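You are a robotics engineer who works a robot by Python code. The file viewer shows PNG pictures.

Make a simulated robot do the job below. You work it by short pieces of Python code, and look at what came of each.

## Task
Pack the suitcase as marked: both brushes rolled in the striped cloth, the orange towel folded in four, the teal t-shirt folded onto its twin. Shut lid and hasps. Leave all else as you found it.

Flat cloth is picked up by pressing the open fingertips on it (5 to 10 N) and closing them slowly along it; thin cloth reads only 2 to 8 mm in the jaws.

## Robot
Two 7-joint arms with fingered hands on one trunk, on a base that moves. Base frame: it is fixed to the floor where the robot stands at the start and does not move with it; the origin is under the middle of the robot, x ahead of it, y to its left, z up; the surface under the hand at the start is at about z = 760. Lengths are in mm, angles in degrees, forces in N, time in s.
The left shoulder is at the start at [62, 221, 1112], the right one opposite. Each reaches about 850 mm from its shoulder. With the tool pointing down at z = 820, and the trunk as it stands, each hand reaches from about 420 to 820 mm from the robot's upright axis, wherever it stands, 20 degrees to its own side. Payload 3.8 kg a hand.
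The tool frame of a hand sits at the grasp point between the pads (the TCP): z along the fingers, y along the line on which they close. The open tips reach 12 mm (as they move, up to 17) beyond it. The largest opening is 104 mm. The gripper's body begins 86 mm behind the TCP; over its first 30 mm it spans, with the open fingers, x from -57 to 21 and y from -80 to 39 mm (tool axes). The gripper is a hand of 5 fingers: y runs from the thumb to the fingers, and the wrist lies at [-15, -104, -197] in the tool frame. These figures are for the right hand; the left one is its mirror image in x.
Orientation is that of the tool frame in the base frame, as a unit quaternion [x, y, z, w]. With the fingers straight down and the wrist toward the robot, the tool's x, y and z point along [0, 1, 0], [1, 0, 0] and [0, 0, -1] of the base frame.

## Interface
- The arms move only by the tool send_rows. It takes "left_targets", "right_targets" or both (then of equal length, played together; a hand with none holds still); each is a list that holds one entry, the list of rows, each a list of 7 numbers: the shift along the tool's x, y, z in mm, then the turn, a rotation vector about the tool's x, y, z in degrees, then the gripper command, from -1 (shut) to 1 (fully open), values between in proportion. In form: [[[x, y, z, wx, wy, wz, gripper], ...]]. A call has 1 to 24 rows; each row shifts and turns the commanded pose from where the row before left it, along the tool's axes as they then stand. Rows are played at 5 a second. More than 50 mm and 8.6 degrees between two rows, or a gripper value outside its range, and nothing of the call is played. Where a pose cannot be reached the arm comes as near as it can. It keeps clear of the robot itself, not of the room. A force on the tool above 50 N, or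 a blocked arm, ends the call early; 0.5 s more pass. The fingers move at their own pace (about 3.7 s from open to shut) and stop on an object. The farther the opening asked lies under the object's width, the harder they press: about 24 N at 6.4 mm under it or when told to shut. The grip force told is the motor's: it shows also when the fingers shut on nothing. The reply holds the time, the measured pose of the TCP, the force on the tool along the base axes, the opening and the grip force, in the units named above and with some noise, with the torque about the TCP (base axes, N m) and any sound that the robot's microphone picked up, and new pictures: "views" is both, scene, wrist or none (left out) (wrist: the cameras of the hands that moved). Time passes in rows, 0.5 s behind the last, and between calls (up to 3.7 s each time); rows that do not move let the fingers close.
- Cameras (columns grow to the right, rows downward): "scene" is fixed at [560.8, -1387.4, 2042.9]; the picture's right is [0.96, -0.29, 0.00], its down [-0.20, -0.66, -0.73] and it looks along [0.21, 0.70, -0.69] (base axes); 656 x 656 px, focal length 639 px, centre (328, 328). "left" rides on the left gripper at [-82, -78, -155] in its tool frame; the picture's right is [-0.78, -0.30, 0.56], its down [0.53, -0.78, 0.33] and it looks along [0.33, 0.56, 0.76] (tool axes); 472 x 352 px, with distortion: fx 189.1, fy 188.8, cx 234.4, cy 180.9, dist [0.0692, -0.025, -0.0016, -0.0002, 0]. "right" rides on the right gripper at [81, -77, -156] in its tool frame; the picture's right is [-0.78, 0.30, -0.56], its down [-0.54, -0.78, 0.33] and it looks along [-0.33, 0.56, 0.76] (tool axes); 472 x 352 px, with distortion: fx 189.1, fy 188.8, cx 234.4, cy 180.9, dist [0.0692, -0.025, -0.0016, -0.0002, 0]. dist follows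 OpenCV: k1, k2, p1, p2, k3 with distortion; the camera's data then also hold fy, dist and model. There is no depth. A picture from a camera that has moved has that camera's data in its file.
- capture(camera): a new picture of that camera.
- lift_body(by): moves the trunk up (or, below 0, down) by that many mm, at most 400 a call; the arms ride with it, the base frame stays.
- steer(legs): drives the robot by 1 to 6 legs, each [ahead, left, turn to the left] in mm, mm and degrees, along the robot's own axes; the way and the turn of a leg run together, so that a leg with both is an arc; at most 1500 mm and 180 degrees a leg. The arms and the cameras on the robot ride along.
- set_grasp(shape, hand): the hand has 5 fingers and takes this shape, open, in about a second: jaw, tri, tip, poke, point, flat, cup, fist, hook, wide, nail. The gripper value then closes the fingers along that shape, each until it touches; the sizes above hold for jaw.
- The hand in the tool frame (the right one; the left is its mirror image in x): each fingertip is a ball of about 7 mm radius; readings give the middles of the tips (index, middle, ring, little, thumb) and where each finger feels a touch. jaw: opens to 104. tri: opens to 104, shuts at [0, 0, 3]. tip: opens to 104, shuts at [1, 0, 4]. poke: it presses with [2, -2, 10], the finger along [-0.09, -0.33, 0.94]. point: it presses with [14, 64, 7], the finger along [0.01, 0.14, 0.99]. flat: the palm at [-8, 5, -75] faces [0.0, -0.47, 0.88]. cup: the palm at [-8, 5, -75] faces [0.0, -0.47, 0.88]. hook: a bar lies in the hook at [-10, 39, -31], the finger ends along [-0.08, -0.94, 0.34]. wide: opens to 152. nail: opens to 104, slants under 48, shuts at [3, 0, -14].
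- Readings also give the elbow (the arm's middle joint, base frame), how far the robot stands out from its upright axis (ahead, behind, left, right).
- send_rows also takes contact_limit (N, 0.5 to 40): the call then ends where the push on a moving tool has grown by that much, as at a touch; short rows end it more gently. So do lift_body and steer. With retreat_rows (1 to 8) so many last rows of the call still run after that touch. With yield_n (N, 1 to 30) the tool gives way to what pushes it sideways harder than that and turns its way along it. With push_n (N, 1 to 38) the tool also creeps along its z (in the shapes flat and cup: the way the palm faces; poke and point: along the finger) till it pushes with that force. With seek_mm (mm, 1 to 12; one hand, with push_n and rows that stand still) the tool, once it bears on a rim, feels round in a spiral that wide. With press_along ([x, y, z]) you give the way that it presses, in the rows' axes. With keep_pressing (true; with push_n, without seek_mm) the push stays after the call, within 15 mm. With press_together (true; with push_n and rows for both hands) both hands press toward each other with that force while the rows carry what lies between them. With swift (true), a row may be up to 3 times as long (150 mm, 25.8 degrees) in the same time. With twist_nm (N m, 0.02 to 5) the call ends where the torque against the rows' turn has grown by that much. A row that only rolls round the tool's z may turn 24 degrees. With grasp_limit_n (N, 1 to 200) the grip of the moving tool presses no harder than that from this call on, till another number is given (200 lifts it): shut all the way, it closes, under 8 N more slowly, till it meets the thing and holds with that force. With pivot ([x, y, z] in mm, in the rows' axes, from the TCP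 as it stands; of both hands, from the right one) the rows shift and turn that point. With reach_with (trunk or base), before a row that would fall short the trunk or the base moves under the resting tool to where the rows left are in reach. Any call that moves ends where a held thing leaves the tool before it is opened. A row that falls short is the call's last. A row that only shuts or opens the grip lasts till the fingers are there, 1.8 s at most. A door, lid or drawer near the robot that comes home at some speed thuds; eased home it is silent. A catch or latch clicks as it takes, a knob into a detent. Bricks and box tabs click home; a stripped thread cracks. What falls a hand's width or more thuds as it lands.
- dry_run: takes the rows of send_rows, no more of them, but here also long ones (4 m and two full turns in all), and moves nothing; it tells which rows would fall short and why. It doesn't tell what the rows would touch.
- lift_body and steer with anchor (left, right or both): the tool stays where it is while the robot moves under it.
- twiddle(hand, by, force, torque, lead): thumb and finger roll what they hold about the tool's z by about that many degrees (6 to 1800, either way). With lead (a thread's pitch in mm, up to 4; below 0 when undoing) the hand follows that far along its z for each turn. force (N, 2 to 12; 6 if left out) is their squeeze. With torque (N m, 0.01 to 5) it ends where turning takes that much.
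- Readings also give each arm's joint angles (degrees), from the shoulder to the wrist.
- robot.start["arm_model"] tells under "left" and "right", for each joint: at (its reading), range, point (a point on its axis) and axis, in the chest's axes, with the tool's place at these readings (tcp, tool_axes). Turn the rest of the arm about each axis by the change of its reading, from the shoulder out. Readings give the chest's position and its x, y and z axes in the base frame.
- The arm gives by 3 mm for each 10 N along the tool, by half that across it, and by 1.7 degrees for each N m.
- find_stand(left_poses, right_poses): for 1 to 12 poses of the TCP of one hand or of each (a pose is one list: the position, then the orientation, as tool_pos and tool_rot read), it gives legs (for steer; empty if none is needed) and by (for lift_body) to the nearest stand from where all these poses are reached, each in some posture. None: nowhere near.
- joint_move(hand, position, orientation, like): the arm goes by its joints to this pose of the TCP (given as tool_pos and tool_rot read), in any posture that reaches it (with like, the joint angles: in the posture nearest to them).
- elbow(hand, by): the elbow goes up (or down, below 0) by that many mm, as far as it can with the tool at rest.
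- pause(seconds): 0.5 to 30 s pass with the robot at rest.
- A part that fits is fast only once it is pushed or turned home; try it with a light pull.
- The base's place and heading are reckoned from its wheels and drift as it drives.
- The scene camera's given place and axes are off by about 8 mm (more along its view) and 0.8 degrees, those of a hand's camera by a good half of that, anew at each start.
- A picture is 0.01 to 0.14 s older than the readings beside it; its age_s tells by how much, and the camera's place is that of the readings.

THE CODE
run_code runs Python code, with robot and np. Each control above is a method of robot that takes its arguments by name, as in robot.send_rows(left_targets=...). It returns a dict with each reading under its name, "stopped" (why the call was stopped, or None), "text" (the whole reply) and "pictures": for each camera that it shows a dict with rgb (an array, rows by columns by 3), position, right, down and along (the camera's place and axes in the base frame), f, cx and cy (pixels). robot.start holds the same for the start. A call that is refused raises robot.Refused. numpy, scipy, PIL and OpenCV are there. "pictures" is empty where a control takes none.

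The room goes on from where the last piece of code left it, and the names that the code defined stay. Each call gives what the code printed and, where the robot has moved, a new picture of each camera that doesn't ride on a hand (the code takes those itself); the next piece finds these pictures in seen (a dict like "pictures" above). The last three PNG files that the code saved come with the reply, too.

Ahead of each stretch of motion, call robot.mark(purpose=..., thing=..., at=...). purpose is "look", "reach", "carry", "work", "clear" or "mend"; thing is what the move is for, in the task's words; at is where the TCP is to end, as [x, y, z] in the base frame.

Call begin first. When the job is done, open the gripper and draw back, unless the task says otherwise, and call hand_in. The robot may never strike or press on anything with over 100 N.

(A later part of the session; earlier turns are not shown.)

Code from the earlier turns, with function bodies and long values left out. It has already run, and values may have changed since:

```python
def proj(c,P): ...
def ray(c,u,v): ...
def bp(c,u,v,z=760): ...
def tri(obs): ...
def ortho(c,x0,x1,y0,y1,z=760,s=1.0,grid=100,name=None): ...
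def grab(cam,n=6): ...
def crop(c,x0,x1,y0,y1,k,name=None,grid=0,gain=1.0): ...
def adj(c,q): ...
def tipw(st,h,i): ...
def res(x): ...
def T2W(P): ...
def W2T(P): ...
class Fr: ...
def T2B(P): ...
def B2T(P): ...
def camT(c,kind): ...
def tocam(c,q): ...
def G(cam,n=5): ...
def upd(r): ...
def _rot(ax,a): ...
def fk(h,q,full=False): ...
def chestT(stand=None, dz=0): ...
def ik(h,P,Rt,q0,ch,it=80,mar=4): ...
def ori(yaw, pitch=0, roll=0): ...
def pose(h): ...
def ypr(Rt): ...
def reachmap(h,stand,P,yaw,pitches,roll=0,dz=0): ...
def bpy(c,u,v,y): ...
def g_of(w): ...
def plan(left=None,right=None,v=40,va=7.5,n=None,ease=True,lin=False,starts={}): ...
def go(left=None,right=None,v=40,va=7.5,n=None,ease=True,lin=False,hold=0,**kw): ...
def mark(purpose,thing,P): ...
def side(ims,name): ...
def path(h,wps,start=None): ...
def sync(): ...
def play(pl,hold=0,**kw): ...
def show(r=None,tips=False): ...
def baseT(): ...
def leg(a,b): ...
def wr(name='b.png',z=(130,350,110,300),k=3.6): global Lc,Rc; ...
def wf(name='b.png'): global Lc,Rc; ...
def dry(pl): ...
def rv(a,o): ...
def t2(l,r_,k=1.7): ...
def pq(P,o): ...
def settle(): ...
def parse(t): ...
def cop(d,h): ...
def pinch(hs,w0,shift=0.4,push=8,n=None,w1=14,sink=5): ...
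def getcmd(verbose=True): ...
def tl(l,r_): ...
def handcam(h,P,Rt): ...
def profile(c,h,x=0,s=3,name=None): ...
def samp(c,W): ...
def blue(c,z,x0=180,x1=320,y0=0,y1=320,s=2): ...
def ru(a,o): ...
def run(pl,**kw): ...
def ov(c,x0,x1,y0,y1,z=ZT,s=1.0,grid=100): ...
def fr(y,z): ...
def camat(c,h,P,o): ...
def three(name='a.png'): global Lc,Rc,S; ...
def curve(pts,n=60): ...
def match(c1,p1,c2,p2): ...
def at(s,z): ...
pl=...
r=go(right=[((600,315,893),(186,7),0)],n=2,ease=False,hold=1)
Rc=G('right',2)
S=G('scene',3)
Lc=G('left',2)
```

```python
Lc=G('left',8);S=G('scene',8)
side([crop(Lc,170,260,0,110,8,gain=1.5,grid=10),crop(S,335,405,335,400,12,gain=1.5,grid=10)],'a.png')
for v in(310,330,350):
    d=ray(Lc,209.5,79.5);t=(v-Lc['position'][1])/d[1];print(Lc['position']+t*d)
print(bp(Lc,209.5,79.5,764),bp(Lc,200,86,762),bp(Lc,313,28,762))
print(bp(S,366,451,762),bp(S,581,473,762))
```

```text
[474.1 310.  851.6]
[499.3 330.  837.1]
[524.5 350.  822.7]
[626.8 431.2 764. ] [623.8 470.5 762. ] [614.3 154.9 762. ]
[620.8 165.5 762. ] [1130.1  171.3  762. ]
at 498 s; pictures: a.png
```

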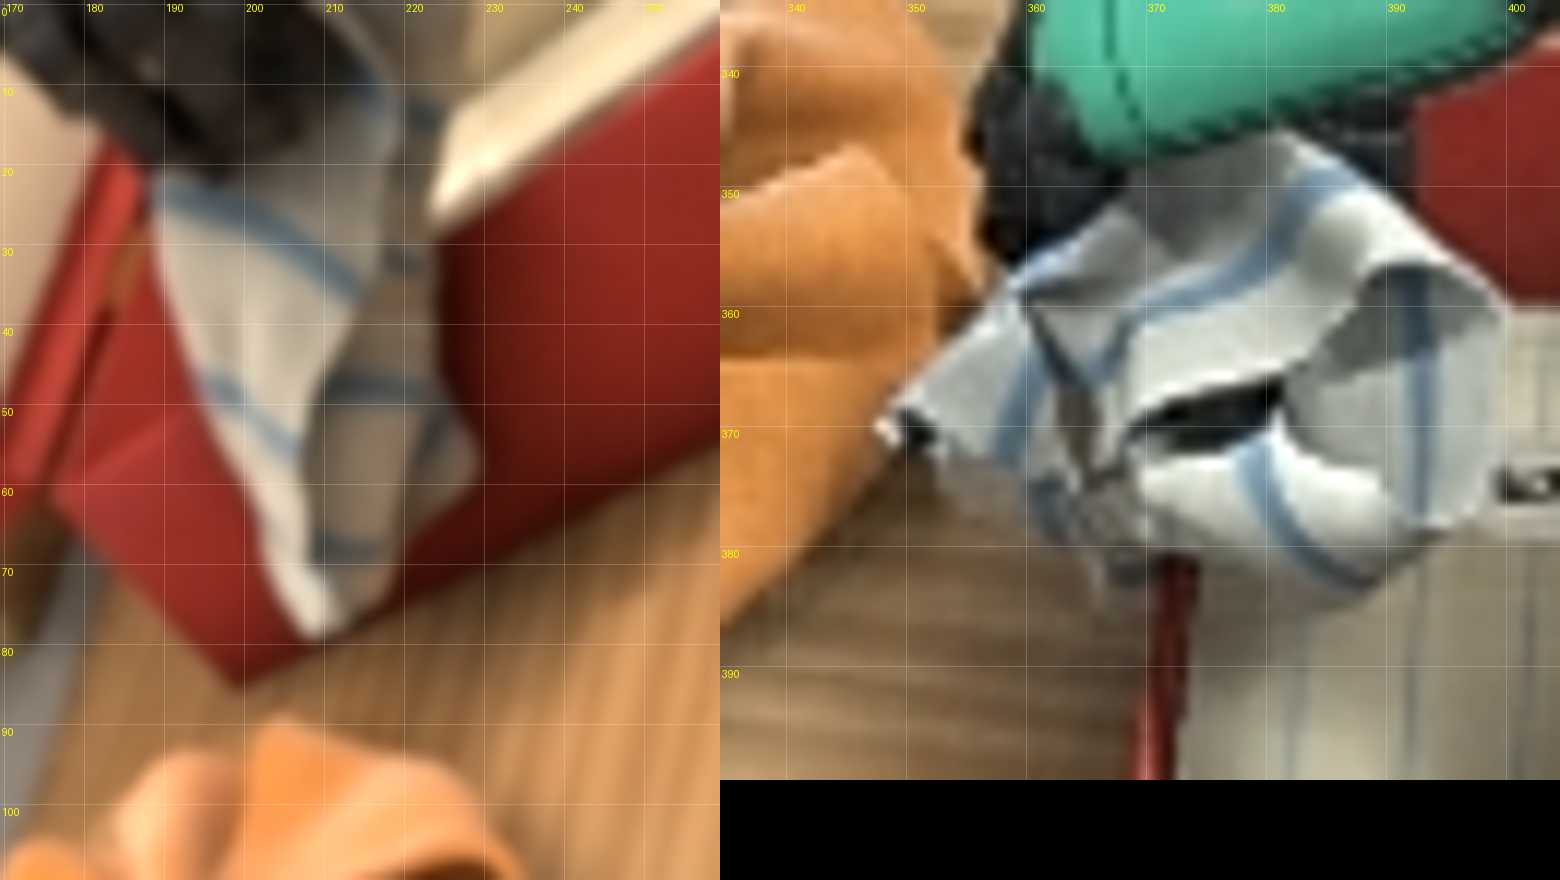

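```python
print(bp(S,368,383,790),bp(S,368,383,800))
pl=plan(right=[((596,300,950),(182,6),0),((610,290,990),(176,6),0),((670,300,990),(170,6),0)],v=25,va=6)
pl2=plan(right=[((596,300,950),(182,6),0),((610,290,990),(176,6),0),((670,300,990),(170,6),0),((672,345,900),(170,6),0),((670,335,850),(170,8),0),((668,325,808),(172,10),0)],v=45,va=8)
t=dry(pl2);print(t[:300])
if 'short' not in t:
    mark('mend','roll of brushes',[668,325,810])
    r=play(pl,contact_limit=None) if False else play(pl)
    show(r,True)
    Rc=G('right',1);S=G('scene',1);Lc=G('left',1)
    side([crop(S,340,450,290,430,5,gain=1.2),crop(Lc,130,330,0,160,2.5,gain=1.35),crop(Rc,60,400,80,352,2,gain=1.35)],'a.png')
```

```text
[607.3 361.4 790. ] [607.6 352.4 800. ]
every row is in reach
L [214.8 190.7 864.6] ypr [29.8  2.7 -0.2] w 40.6 gf 0.0 F [-0.3 -0.3  0.1] q [134, 73, -102, 114, 113, -58, -20]
   tips [[-6.8, 27.1, 3.9], [11.4, 26.7, 4.0], [28.0, 27.7, 1.1], [41.6, 28.4, -12.0], [0.3, -28.2, 3.3]]
R [670.4 300.7 990.5] ypr [170.1   5.9   0.1] w 2.2 gf 7.5 F [-0.1 -0.3 -0.5] q [126, 37, -78, 41, 125, -99, -66]
   tips [[5.3, -4.1, 0.9], [-11.1, -2.7, 3.3], [-28.8, 7.8, -0.6], [-42.9, 0.7, -13.1], [-1.5, -16.9, 1.2]]
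t 500.1 stopped None {}
at 501 s; pictures: scene, a.png
```

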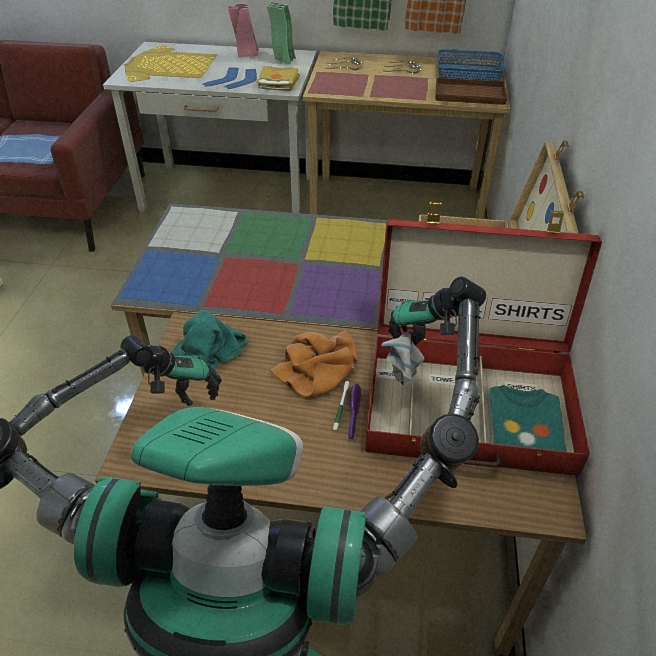

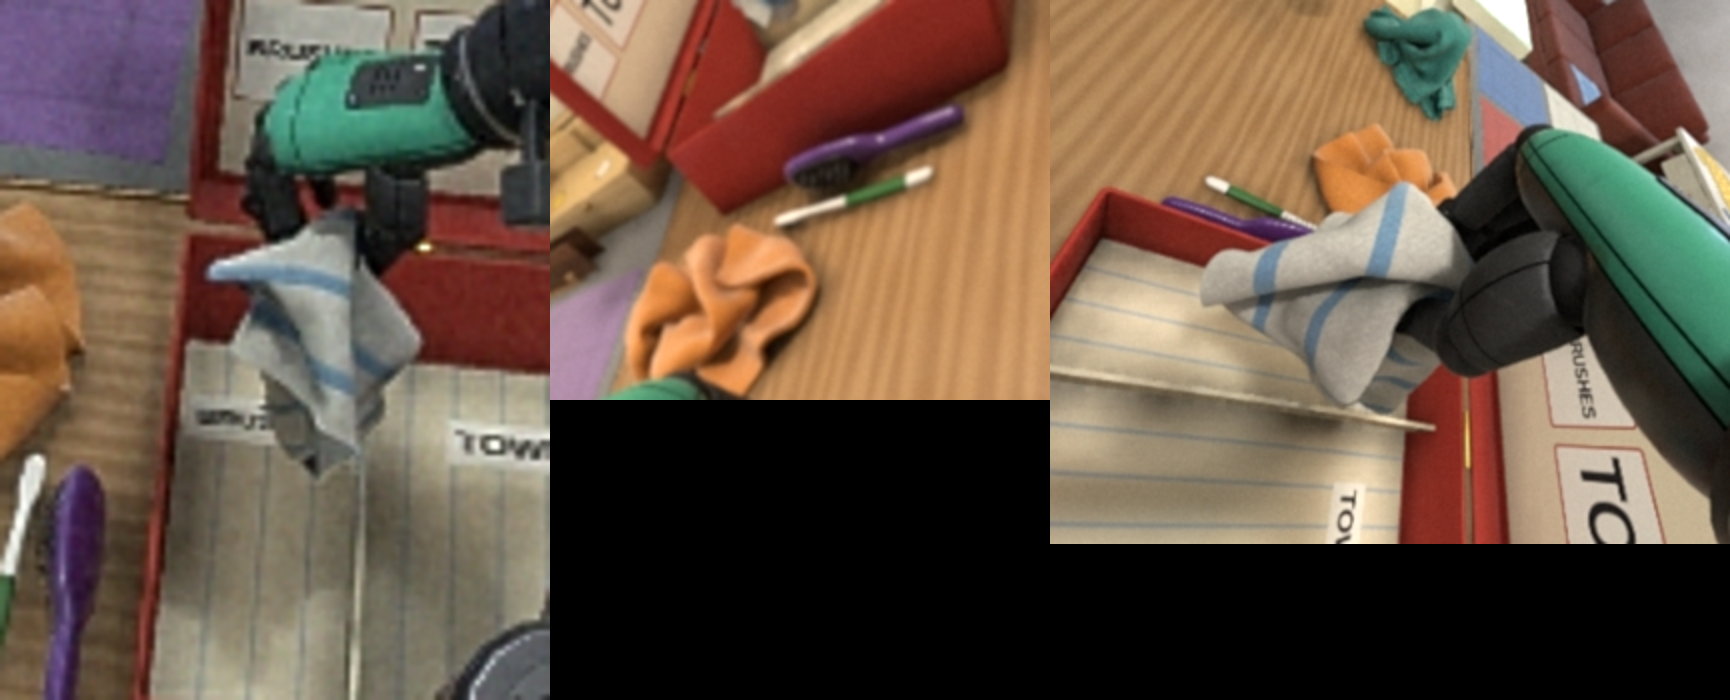

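```python
mark('mend','striped cloth',[470,200,1010])
pl=plan(right=[((580,250,1010),(160,12),0),((470,200,1010),(150,20),0)],left=[((250,180,920),(28,20),40),((300,175,965),(25,35),40)],v=35,va=7)
r=run(pl,hold=4,grasp_limit_n=200);show(r,True)
Rc=G('right',3);S=G('scene',4);Lc=G('left',3)
side([crop(S,250,370,320,430,5,gain=1.2,grid=20),crop(Lc,130,370,40,260,2.6,gain=1.35,grid=20),crop(Rc,60,330,120,352,2.2,gain=1.35,grid=20)],'a.png')
```

```text
L [299.4 174.7 964.8] ypr [25.1 34.9  0.1] w 40.6 gf 0.0 F [-0.7 -1.   0.4] q [129, 79, -94, 124, 132, -33, -32]
   tips [[-6.8, 27.1, 3.9], [11.4, 26.7, 4.0], [28.0, 27.7, 1.1], [41.6, 28.4, -12.0], [0.3, -28.2, 3.3]]
R [ 470.5  200.7 1010.3] ypr [150.2  20.1   0.1] w 2.8 gf 10.7 F [-0.3 -0.3 -0.9] q [128, 56, -80, 107, 115, -53, -9]
   tips [[6.6, -2.8, 2.0], [-10.6, -2.6, 1.7], [-27.5, 2.7, -0.2], [-42.9, 0.7, -13.1], [0.0, -16.7, 0.9]]
t 503.8 stopped None {'left_mean force': [-0.94, -0.49, 0.55], 'right_mean force': [-0.47, -0.25, -0.71]}
at 505 s; pictures: scene, a.png
```

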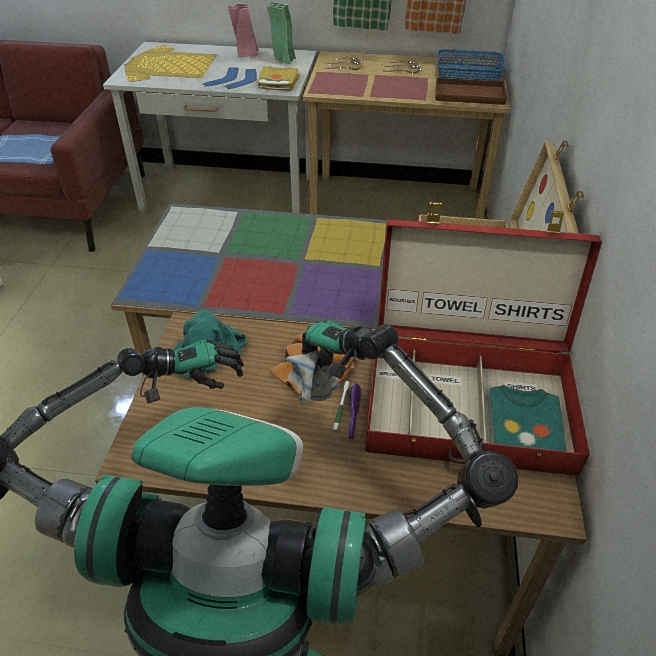

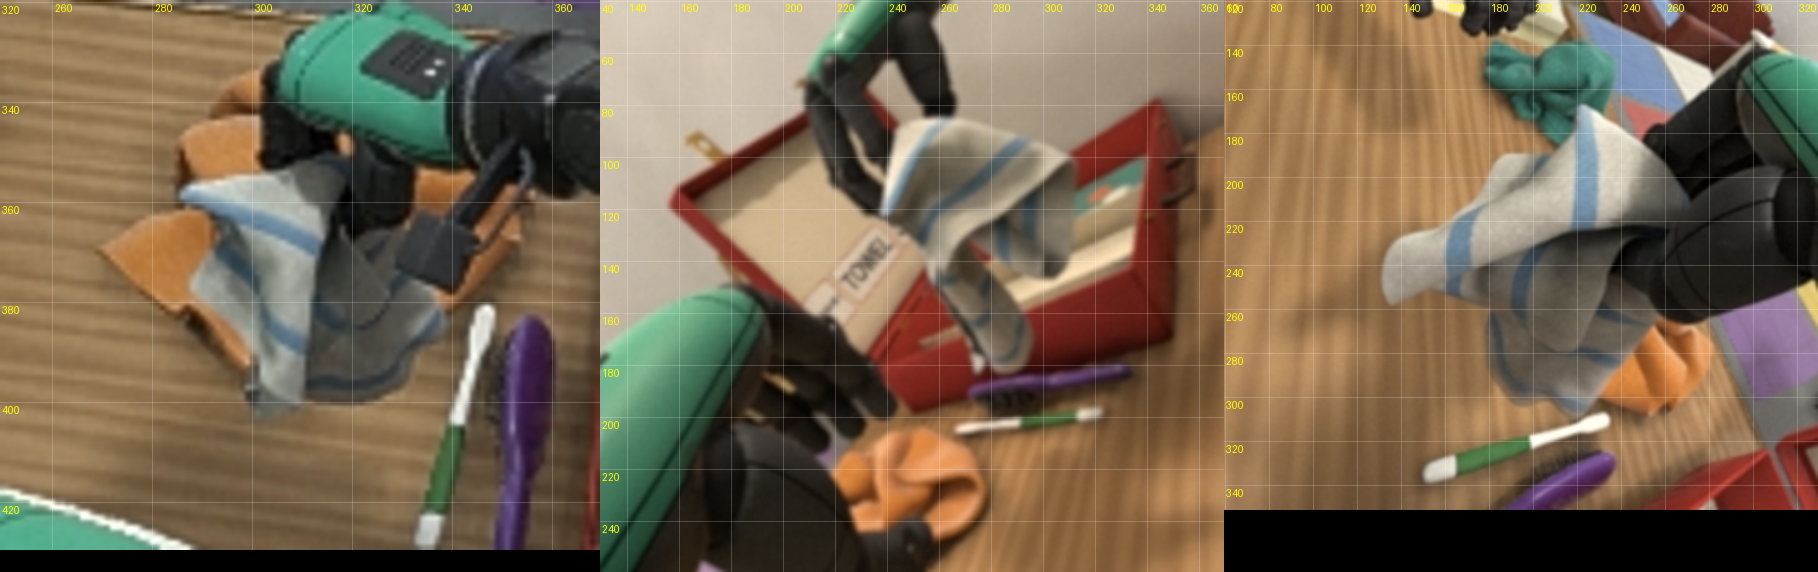

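```python
Rc=G('right',8);S=G('scene',8);Lc=G('left',8)
side([crop(S,275,345,340,410,8,gain=1.2,grid=10),crop(Lc,215,325,70,190,5.5,gain=1.45,grid=10),crop(Rc,115,275,155,315,4,gain=1.45,grid=10)],'a.png')
print(tri([(Lc,238,122),(Rc,220,167)]),tri([(Lc,238,122),(S,285.5,358)]))
```

```text
(array([ 425.4,  188.6, 1023.5]), [1.2478501592098432, 1.247850159210121]) (array([ 428.8,  194.4, 1026.1]), [3.1363167261916627, 3.136316726191741])
at 505 s; pictures: a.png
```

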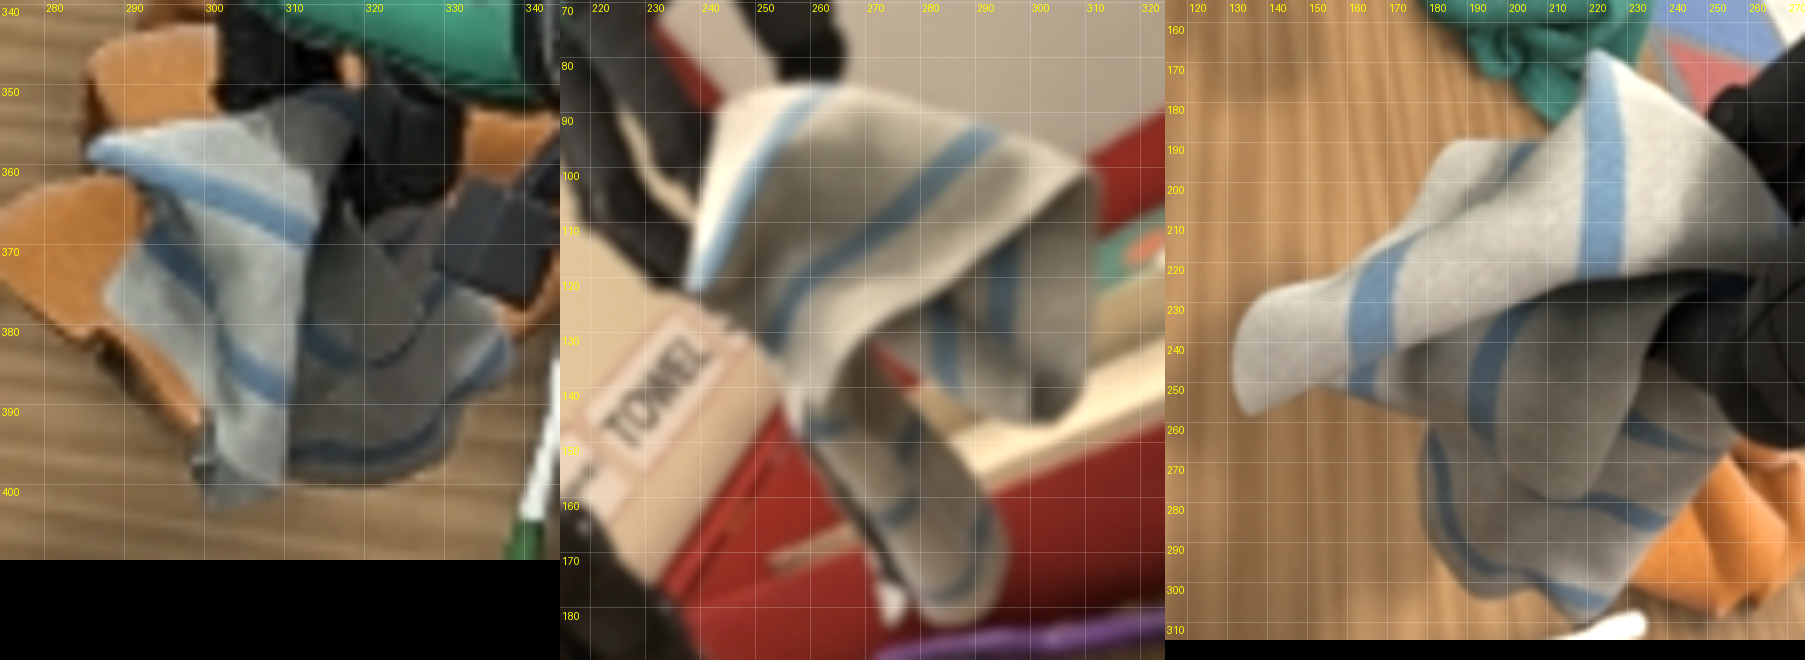

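```python
mark('mend','striped cloth',[360,170,790])
pl=plan(right=[((445,180,925),(115,10),0),((425,172,870),(100,3),0),((385,170,820),(95,0),0),((355,170,790),(95,0),0)],left=[((230,150,930),(28,22),40),((185,130,900),(30,12),46),((165,125,890),(32,8),50),((160,125,890),(32,8),54)],v=25,va=7)
r=run(pl)
r=go(right=[(None,None,50)],n=1,hold=1)
r=run(plan(right=[((357,170,830),(97,0),54),((500,130,895),(140,5),54)],v=35))
show(r);wf('w.png');S=G('scene',5)
side([ortho(Lc,160,620,40,400,768,1.9,50),ortho(Rc,160,620,40,400,768,1.9,50)],'a.png')
```

```text
L [159.8 124.7 889.5] ypr [31.8  8.2  0.2] w 53.0 gf 0.1 F [-0.5 -0.7  0.4] q [130, 94, -91, 126, 117, -63, -24]
R [499.9 130.1 895.6] ypr [139.9   5.2   0. ] w 53.0 gf 0.1 F [-0.4 -0.3 -0.2] q [132, 66, -92, 129, 98, -57, 14]
t 511.2 stopped None {}
at 511 s; pictures: scene, w.png, a.png
```

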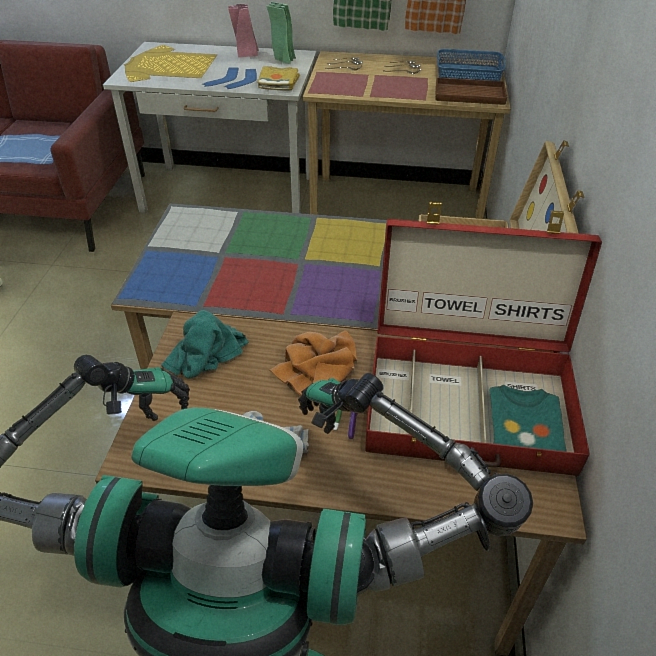

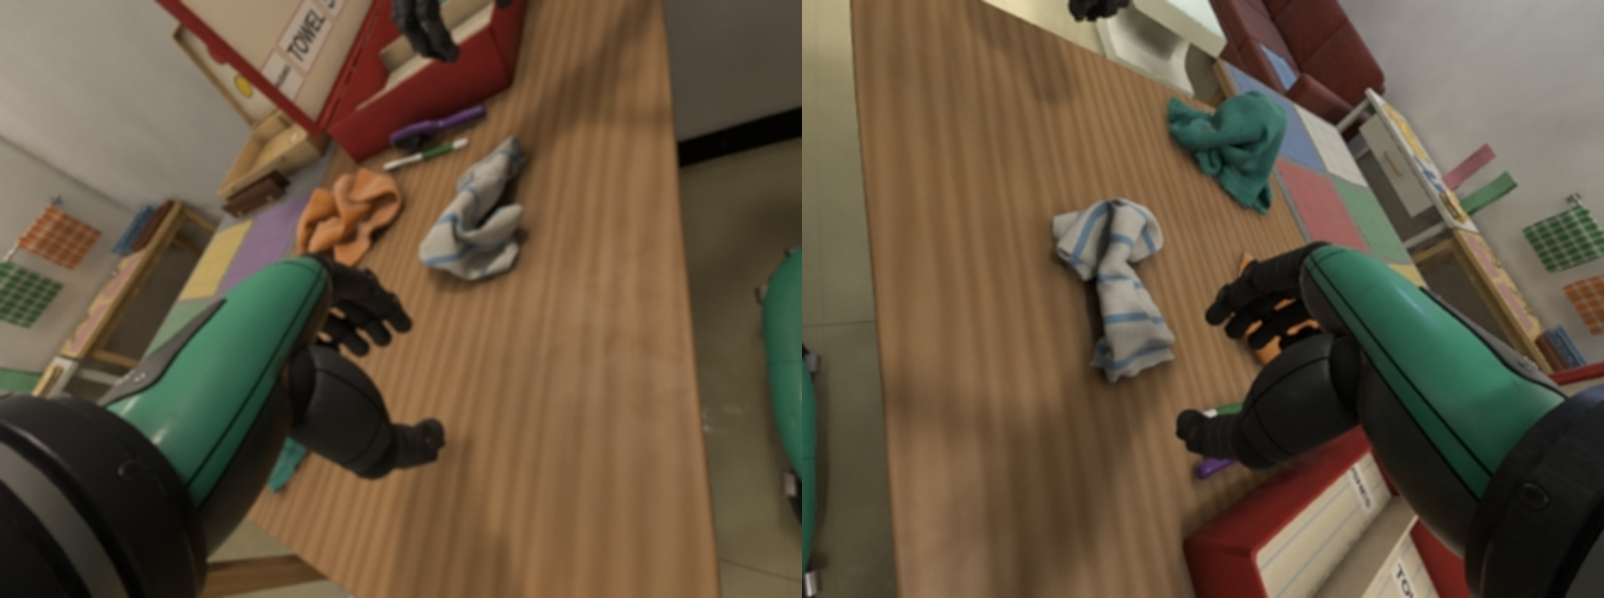

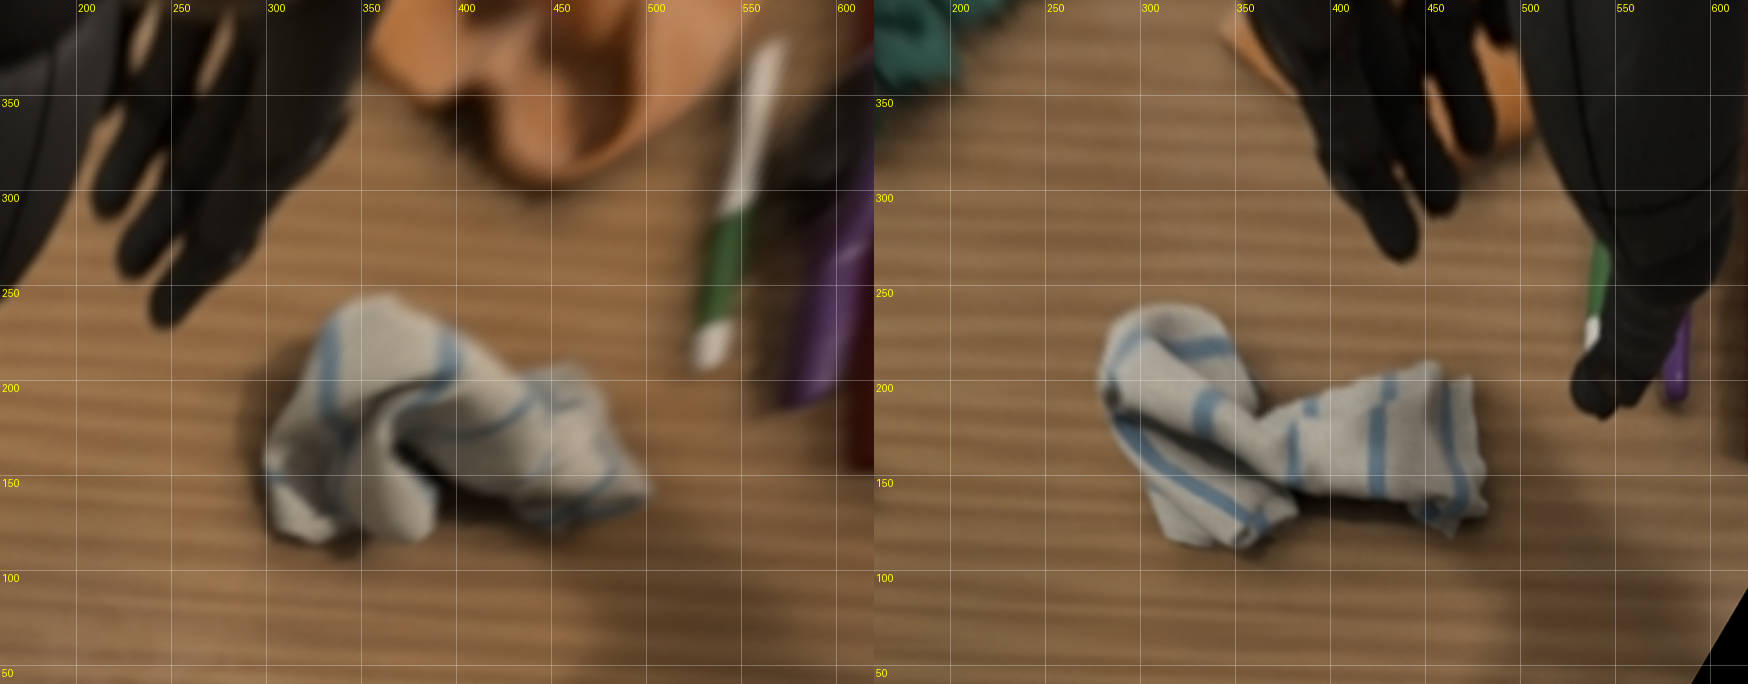

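```python
Rc=G('right',12);Lc=G('left',12);S=G('scene',10)
side([crop(Lc,240,320,75,172,9,gain=1.45,grid=10),crop(Rc,140,230,110,230,7.5,gain=1.45,grid=10),crop(S,280,320,415,465,8,gain=1.3,grid=10)],'a.png')
```

```text
at 511 s; pictures: a.png
```

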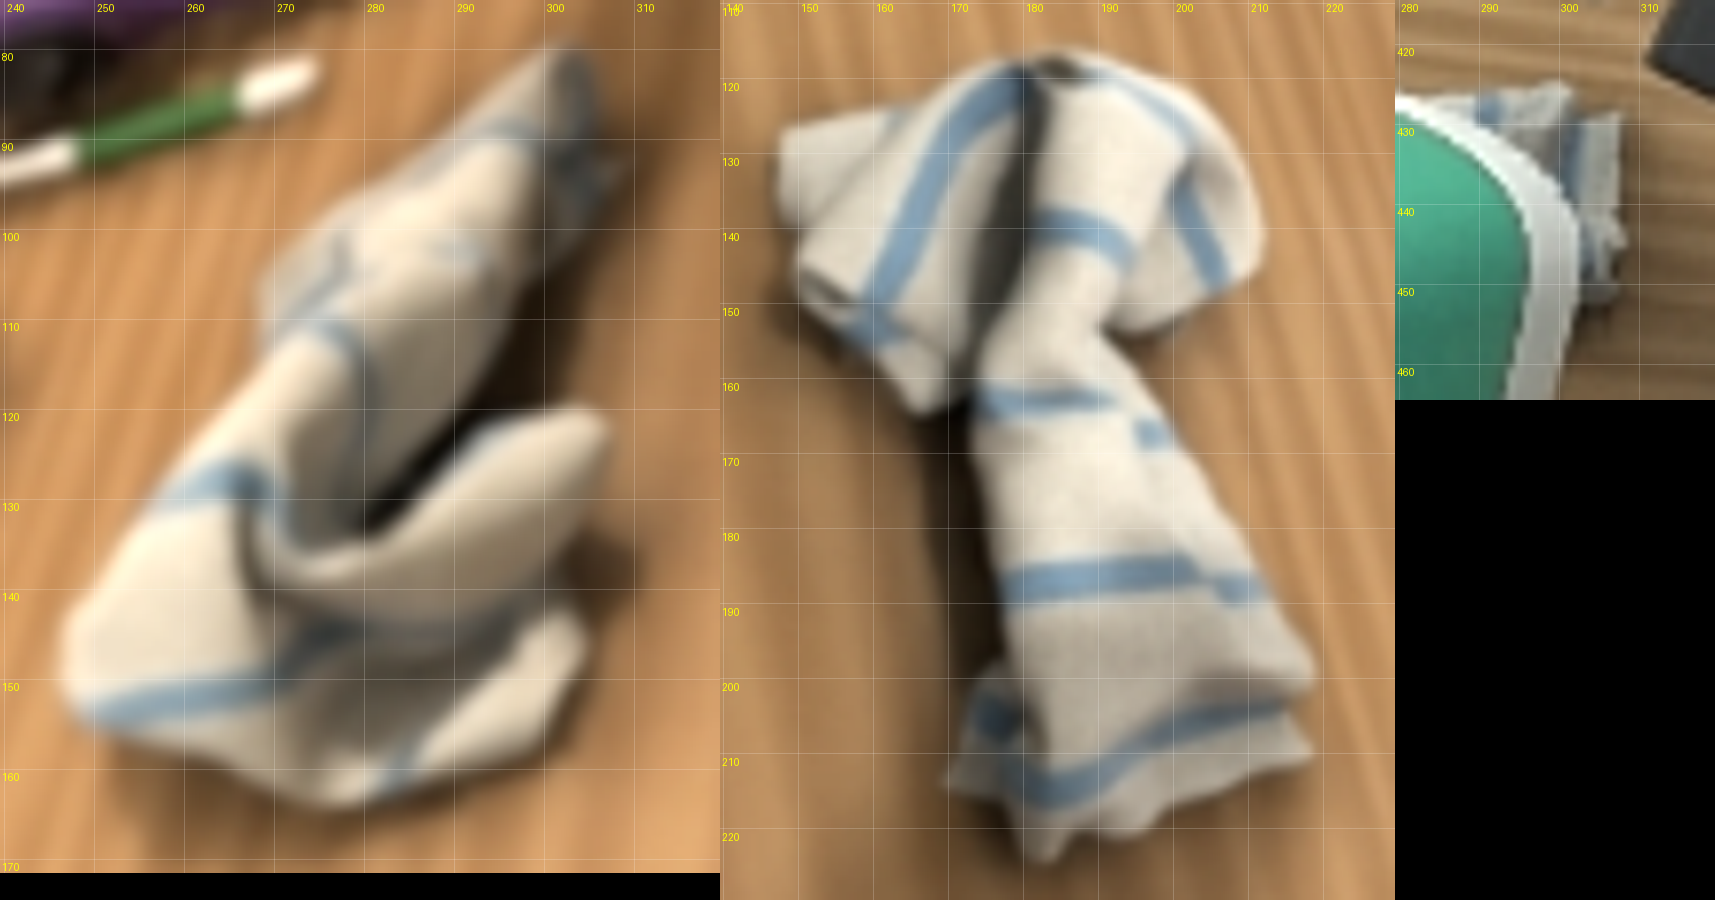

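```python
print(tri([(Lc,308,93),(Rc,169.5,214)]))
print(tri([(Lc,302,79.5),(Rc,182,224)]))
print(tri([(Lc,304,99),(Rc,174,199)]))
print(tri([(Lc,302,86),(Rc,179,213)]))
print(tri([(Lc,306,121),(Rc,150,146)]),tri([(Lc,306,121),(Rc,166,164)]))
print(tri([(Lc,304,143),(Rc,147,138)]),tri([(Lc,299,158),(Rc,148,127)]))
print(tri([(Rc,169.5,214),(S,305,452)]),tri([(Rc,182,224),(S,308,445)]),tri([(Rc,218,210),(S,307.5,429)]))
```

```text
(array([461.8, 121.8, 761.3]), [1.841902369035002, 1.8419023690350351])
(array([483.3, 129.1, 779.8]), [2.4659637774895917, 2.4659637774897494])
(array([441.9, 128.2, 768. ]), [0.8602128167971258, 0.8602128167971439])
(array([466.6, 128.6, 778.3]), [1.6909626405881026, 1.6909626405880926])
(array([362. , 107. , 788.8]), [1.6848131011951057, 1.684813101195135]) (array([383.8, 123.4, 769.8]), [6.028156573957139, 6.028156573957171])
(array([333.9, 114.2, 767.3]), [2.150698460263221, 2.150698460263331]) (array([308.2, 122.2, 761.8]), [2.0079443110515194, 2.0079443110515527])
(array([482.2,  85.6, 844.5]), [3.2727419078038507, 3.272741907803941]) (array([494.1,  85.8, 869.9]), [1.6225437867628247, 1.6225437867627766]) (array([479.4, 167.7, 817.9]), [2.6132897819682888, 2.613289781968243])
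at 511 s; pictures: none, as the robot has not moved
```

```python
mark('mend','striped cloth',[320,134,778])
pl=plan(left=[((260,128,860),(60,4),40),((318,133,825),(80,1),38),((320,134,800),(80,1),38)],right=[((530,135,905),(145,10),46),((545,138,915),(148,15),40),((548,140,918),(150,16),40)],v=30,va=7)
r=run(pl,hold=1,grasp_limit_n=200);show(r);wf('w.png')
side([ortho(Lc,260,420,70,230,768,5,20),ortho(Rc,260,420,70,230,768,5,20)],'a.png')
```

```text
L [320.  133.5 799.9] ypr [79.9  0.8  0.1] w 38.4 gf 0.1 F [-0.5 -0.2  0.4] q [126, 53, -102, 138, 59, -76, 82]
R [548.6 140.4 918.5] ypr [149.9  16.1   0.2] w 40.3 gf 0.0 F [-0.5 -0.4 -0.5] q [126, 78, -88, 124, 118, -51, -19]
t 513.8 stopped None {}
at 514 s; pictures: scene, w.png, a.png
```

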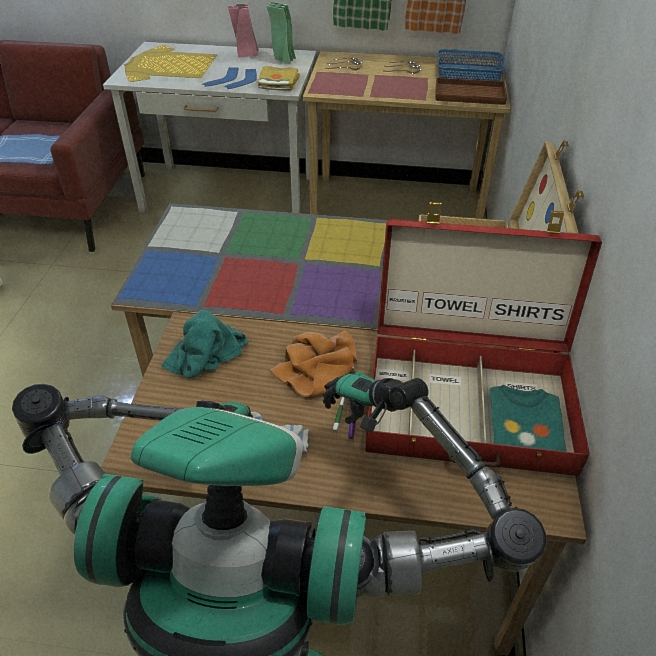

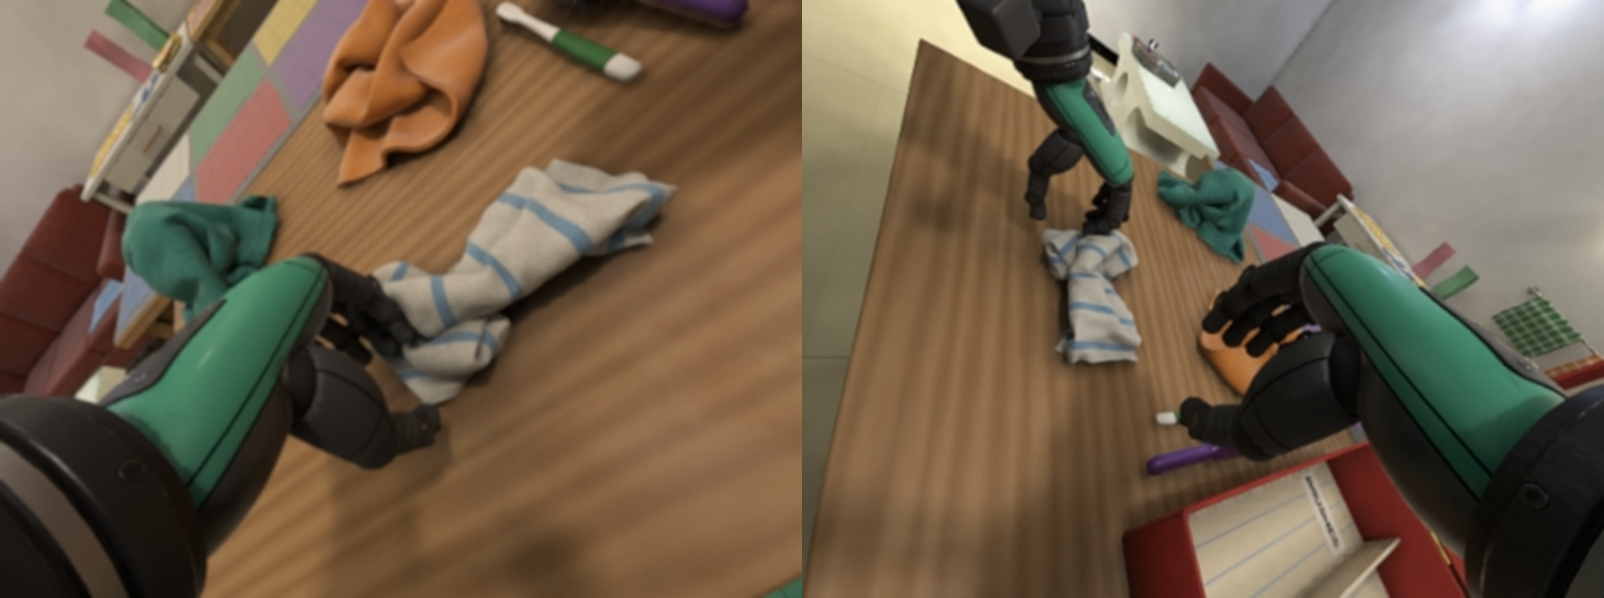

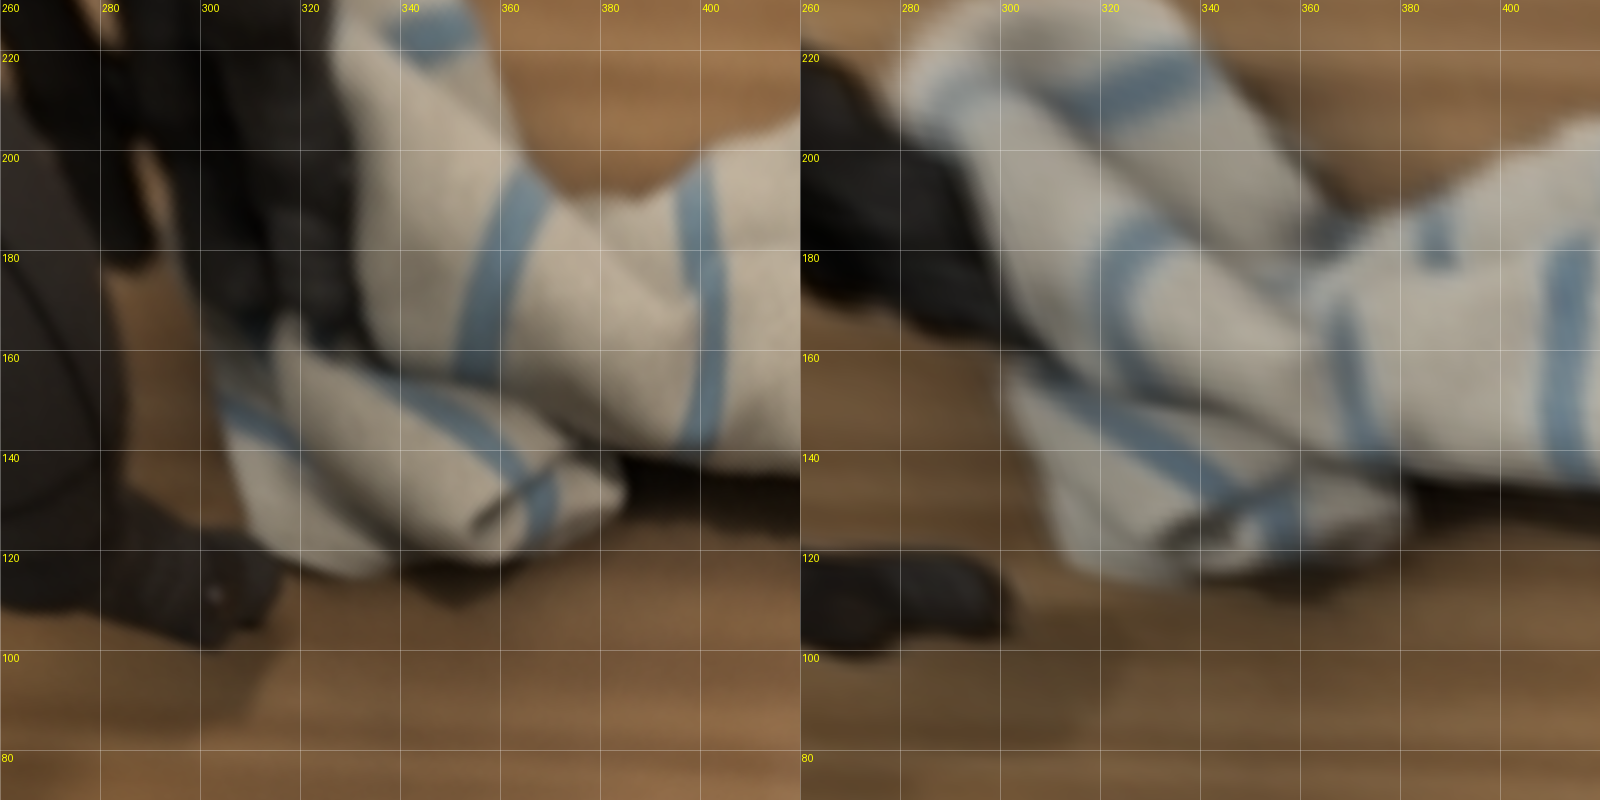

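```python
r=run(plan(left=[((316,129,792),(88,1),30),((316,129,779.5),(90,1),30)],v=7,va=5),hold=1)
r=pinch(['left'],30,shift=0.2,push=6,sink=3);show(r,True);wf('w.png')
```

```text
z at press {'left': np.float64(778.0)} {'left': (array([-0.1, -0.4, -5.7]), array([-14.3,  28.4]))} closing: None [(12.7, 776.4, 7.5)]
L [317.6 132.  777.6] ypr [90.1  1.4 -0.3] w 3.1 gf 24.2 F [ 0.9 -0.6  8.8] q [124, 49, -104, 138, 54, -82, 95]
R [548.8 139.7 918.5] ypr [149.9  16.1   0.2] w 40.3 gf 0.2 F [-0.4 -0.5 -0.5] q [126, 78, -88, 124, 118, -51, -19]
t 518.8 stopped None {'left_mean force': [-0.95, -0.71, 8.41], 'right_mean force': [-0.42, -0.31, -0.48]}
L [317.6 132.  777.6] ypr [90.1  1.4 -0.3] w 3.1 gf 24.2 F [ 0.9 -0.6  8.8] q [124, 49, -104, 138, 54, -82, 95]
   tips [[-0.7, 9.8, 4.2], [10.6, 5.9, 2.6], [28.4, 3.5, 1.8], [42.8, 4.6, -11.8], [0.9, -3.7, 1.1]]
R [548.8 139.7 918.5] ypr [149.9  16.1   0.2] w 40.3 gf 0.2 F [-0.4 -0.5 -0.5] q [126, 78, -88, 124, 118, -51, -19]
   tips [[6.1, 26.8, 3.8], [-10.3, 27.3, 4.0], [-27.3, 28.9, 0.3], [-42.9, 30.3, -12.2], [-0.4, -28.3, 2.6]]
t 518.8 stopped None {'left_mean force': [-0.95, -0.71, 8.41], 'right_mean force': [-0.42, -0.31, -0.48]}
at 519 s; pictures: scene, w.png
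```

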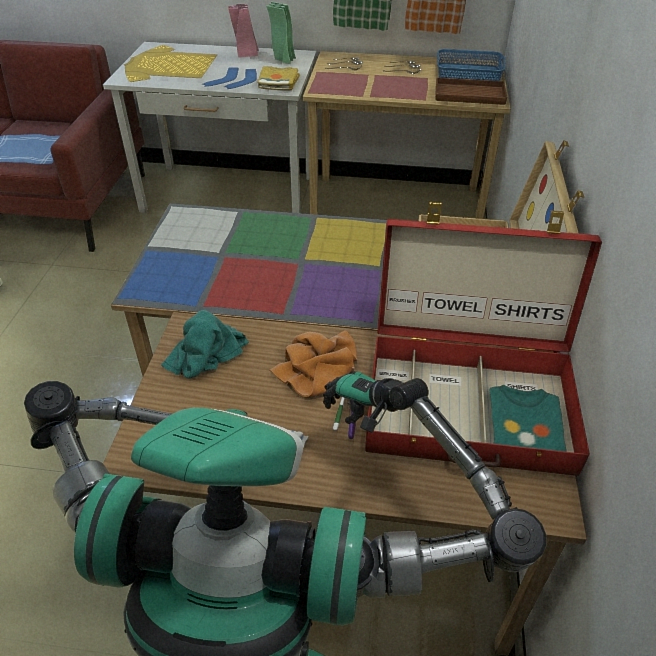

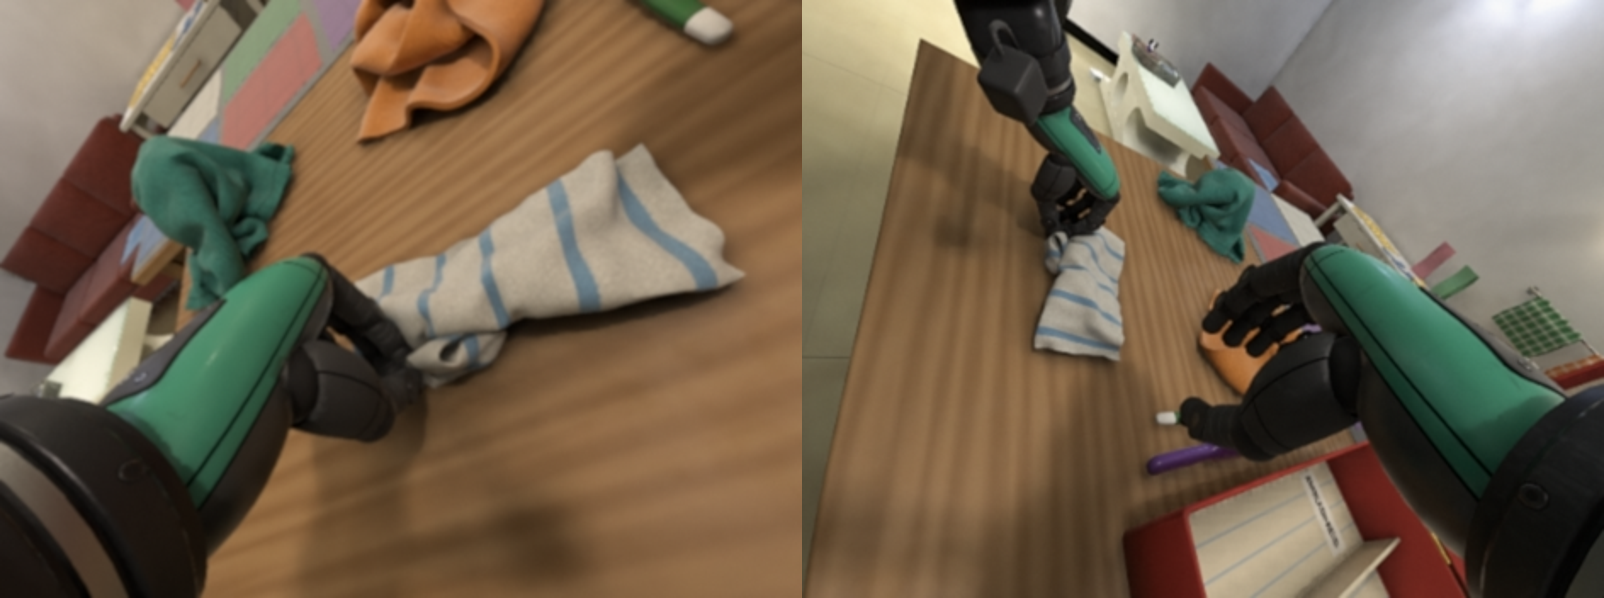

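```python
mark('mend','striped cloth',[400,215,1160])
pl=plan(left=[((325,145,850),(85,8),0),((360,190,1010),(75,28),0),((400,215,1160),(68,45),0)],right=[((555,138,920),(151,20),40),((570,135,928),(153,28),40),((585,135,935),(155,35),40)],v=40,va=7)
r=run(pl,hold=8);show(r,True)
Rc=G('right',3);S=G('scene',4);Lc=G('left',3)
side([crop(S,215,335,280,420,5.5,gain=1.3,grid=20),crop(Lc,180,400,170,352,2.3,gain=1.35,grid=20),crop(Rc,170,370,0,220,3.2,gain=1.45,grid=20)],'a.png')
```

```text
L [ 401.   216.5 1159.5] ypr [67.9 44.6  0. ] w 0.0 gf 23.9 F [-1.2 -1.2  0.3] q [146, 43, -81, 116, 57, -66, 68]
   tips [[-7.5, 8.0, 4.8], [11.5, 3.8, 2.2], [28.6, 0.7, -0.2], [43.9, 3.4, -10.9], [1.2, 3.8, -1.8]]
R [585.8 135.9 935.6] ypr [154.8  34.7   0. ] w 40.3 gf 0.1 F [-0.5 -0.7 -0.5] q [120, 91, -89, 122, 147, -44, -55]
   tips [[6.2, 27.7, 4.5], [-10.3, 27.3, 4.0], [-27.3, 28.9, 0.3], [-42.9, 30.3, -12.2], [-0.4, -28.3, 2.6]]
t 523.3 stopped None {'left_mean force': [-1.51, -0.53, 0.37], 'right_mean force': [-0.74, -0.46, -0.51]}
at 528 s; pictures: scene, a.png
```

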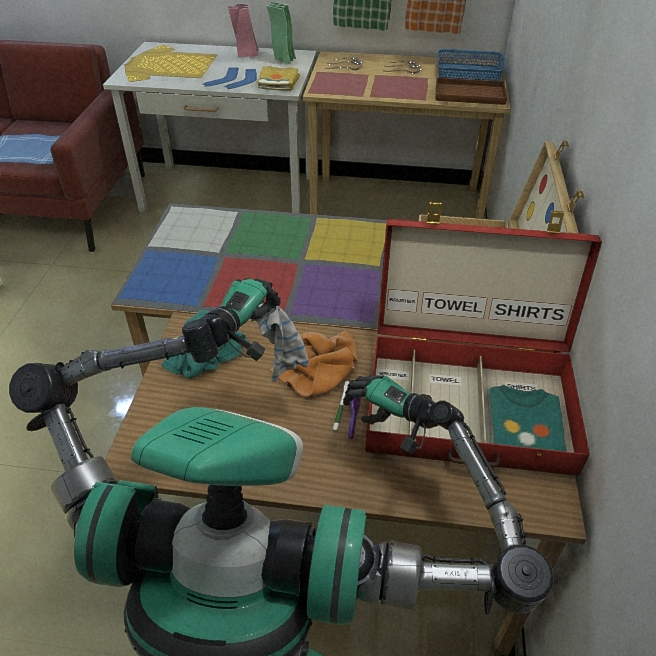

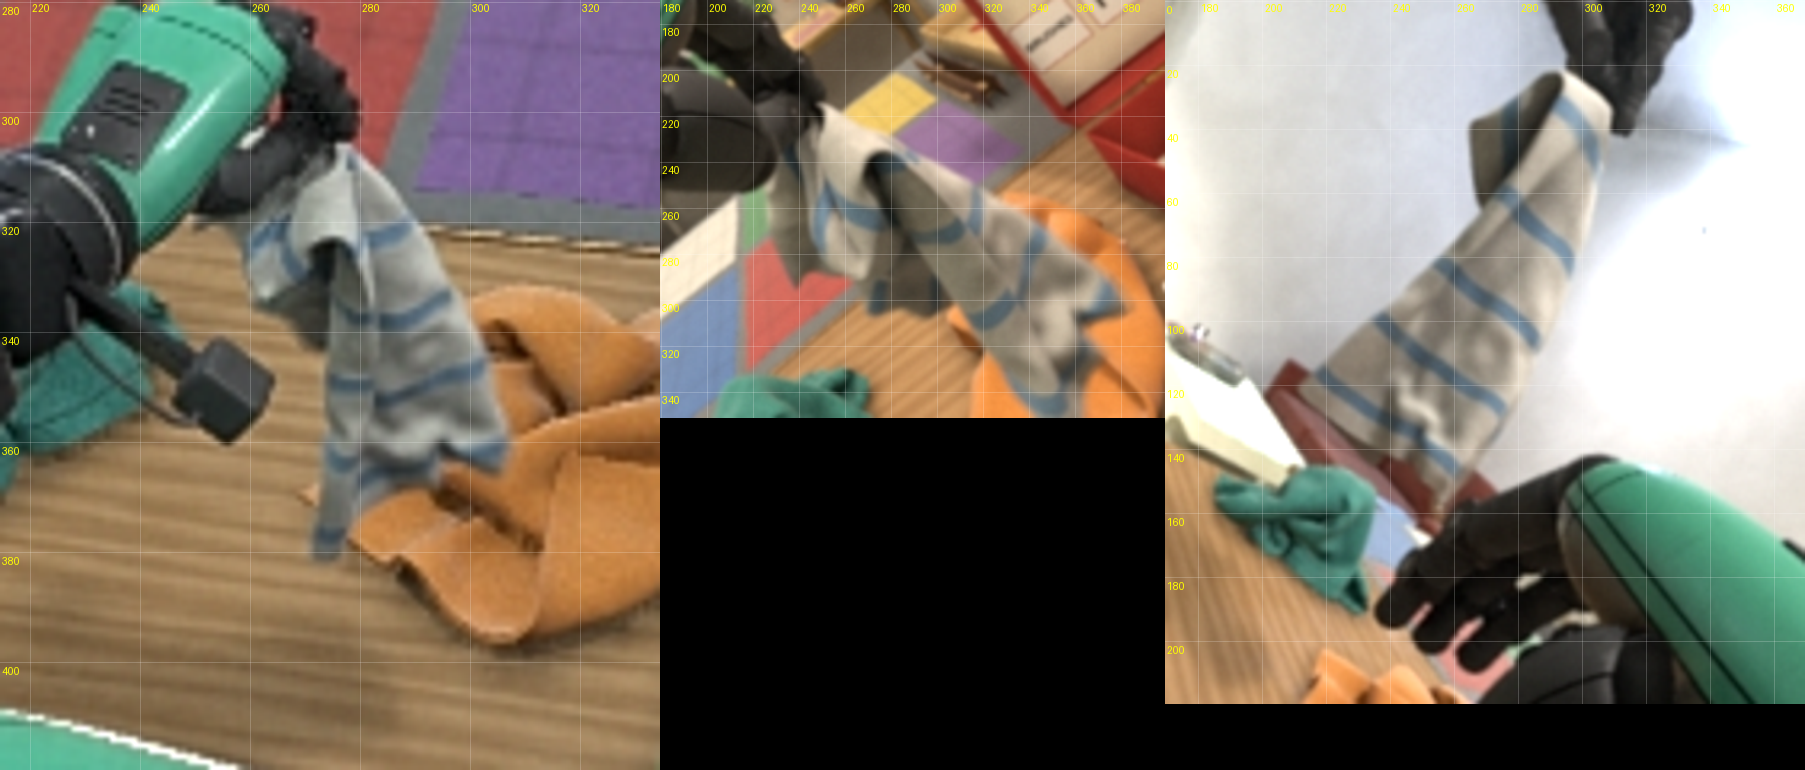

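```python
Rc=G('right',10);S=G('scene',10);Lc=G('left',8)
side([crop(S,250,315,305,390,9,gain=1.4,grid=10),crop(Lc,270,390,230,352,5,gain=1.35,grid=10),crop(Rc,200,310,60,170,6,gain=1.45,grid=10)],'a.png')
print(tri([(Rc,211,120),(S,273,381)]),tri([(Rc,255,158),(S,307,364)]),tri([(Rc,255,158),(Lc,383,306)]))
```

```text
(array([398.3, 169.4, 967.9]), [7.358403278609543, 7.358403278609637]) (array([465.2, 238.7, 965.6]), [4.150659504438317, 4.150659504438482]) (array([472.3, 224.7, 965.2]), [1.1408751862326332, 1.140875186232514])
at 528 s; pictures: a.png
```

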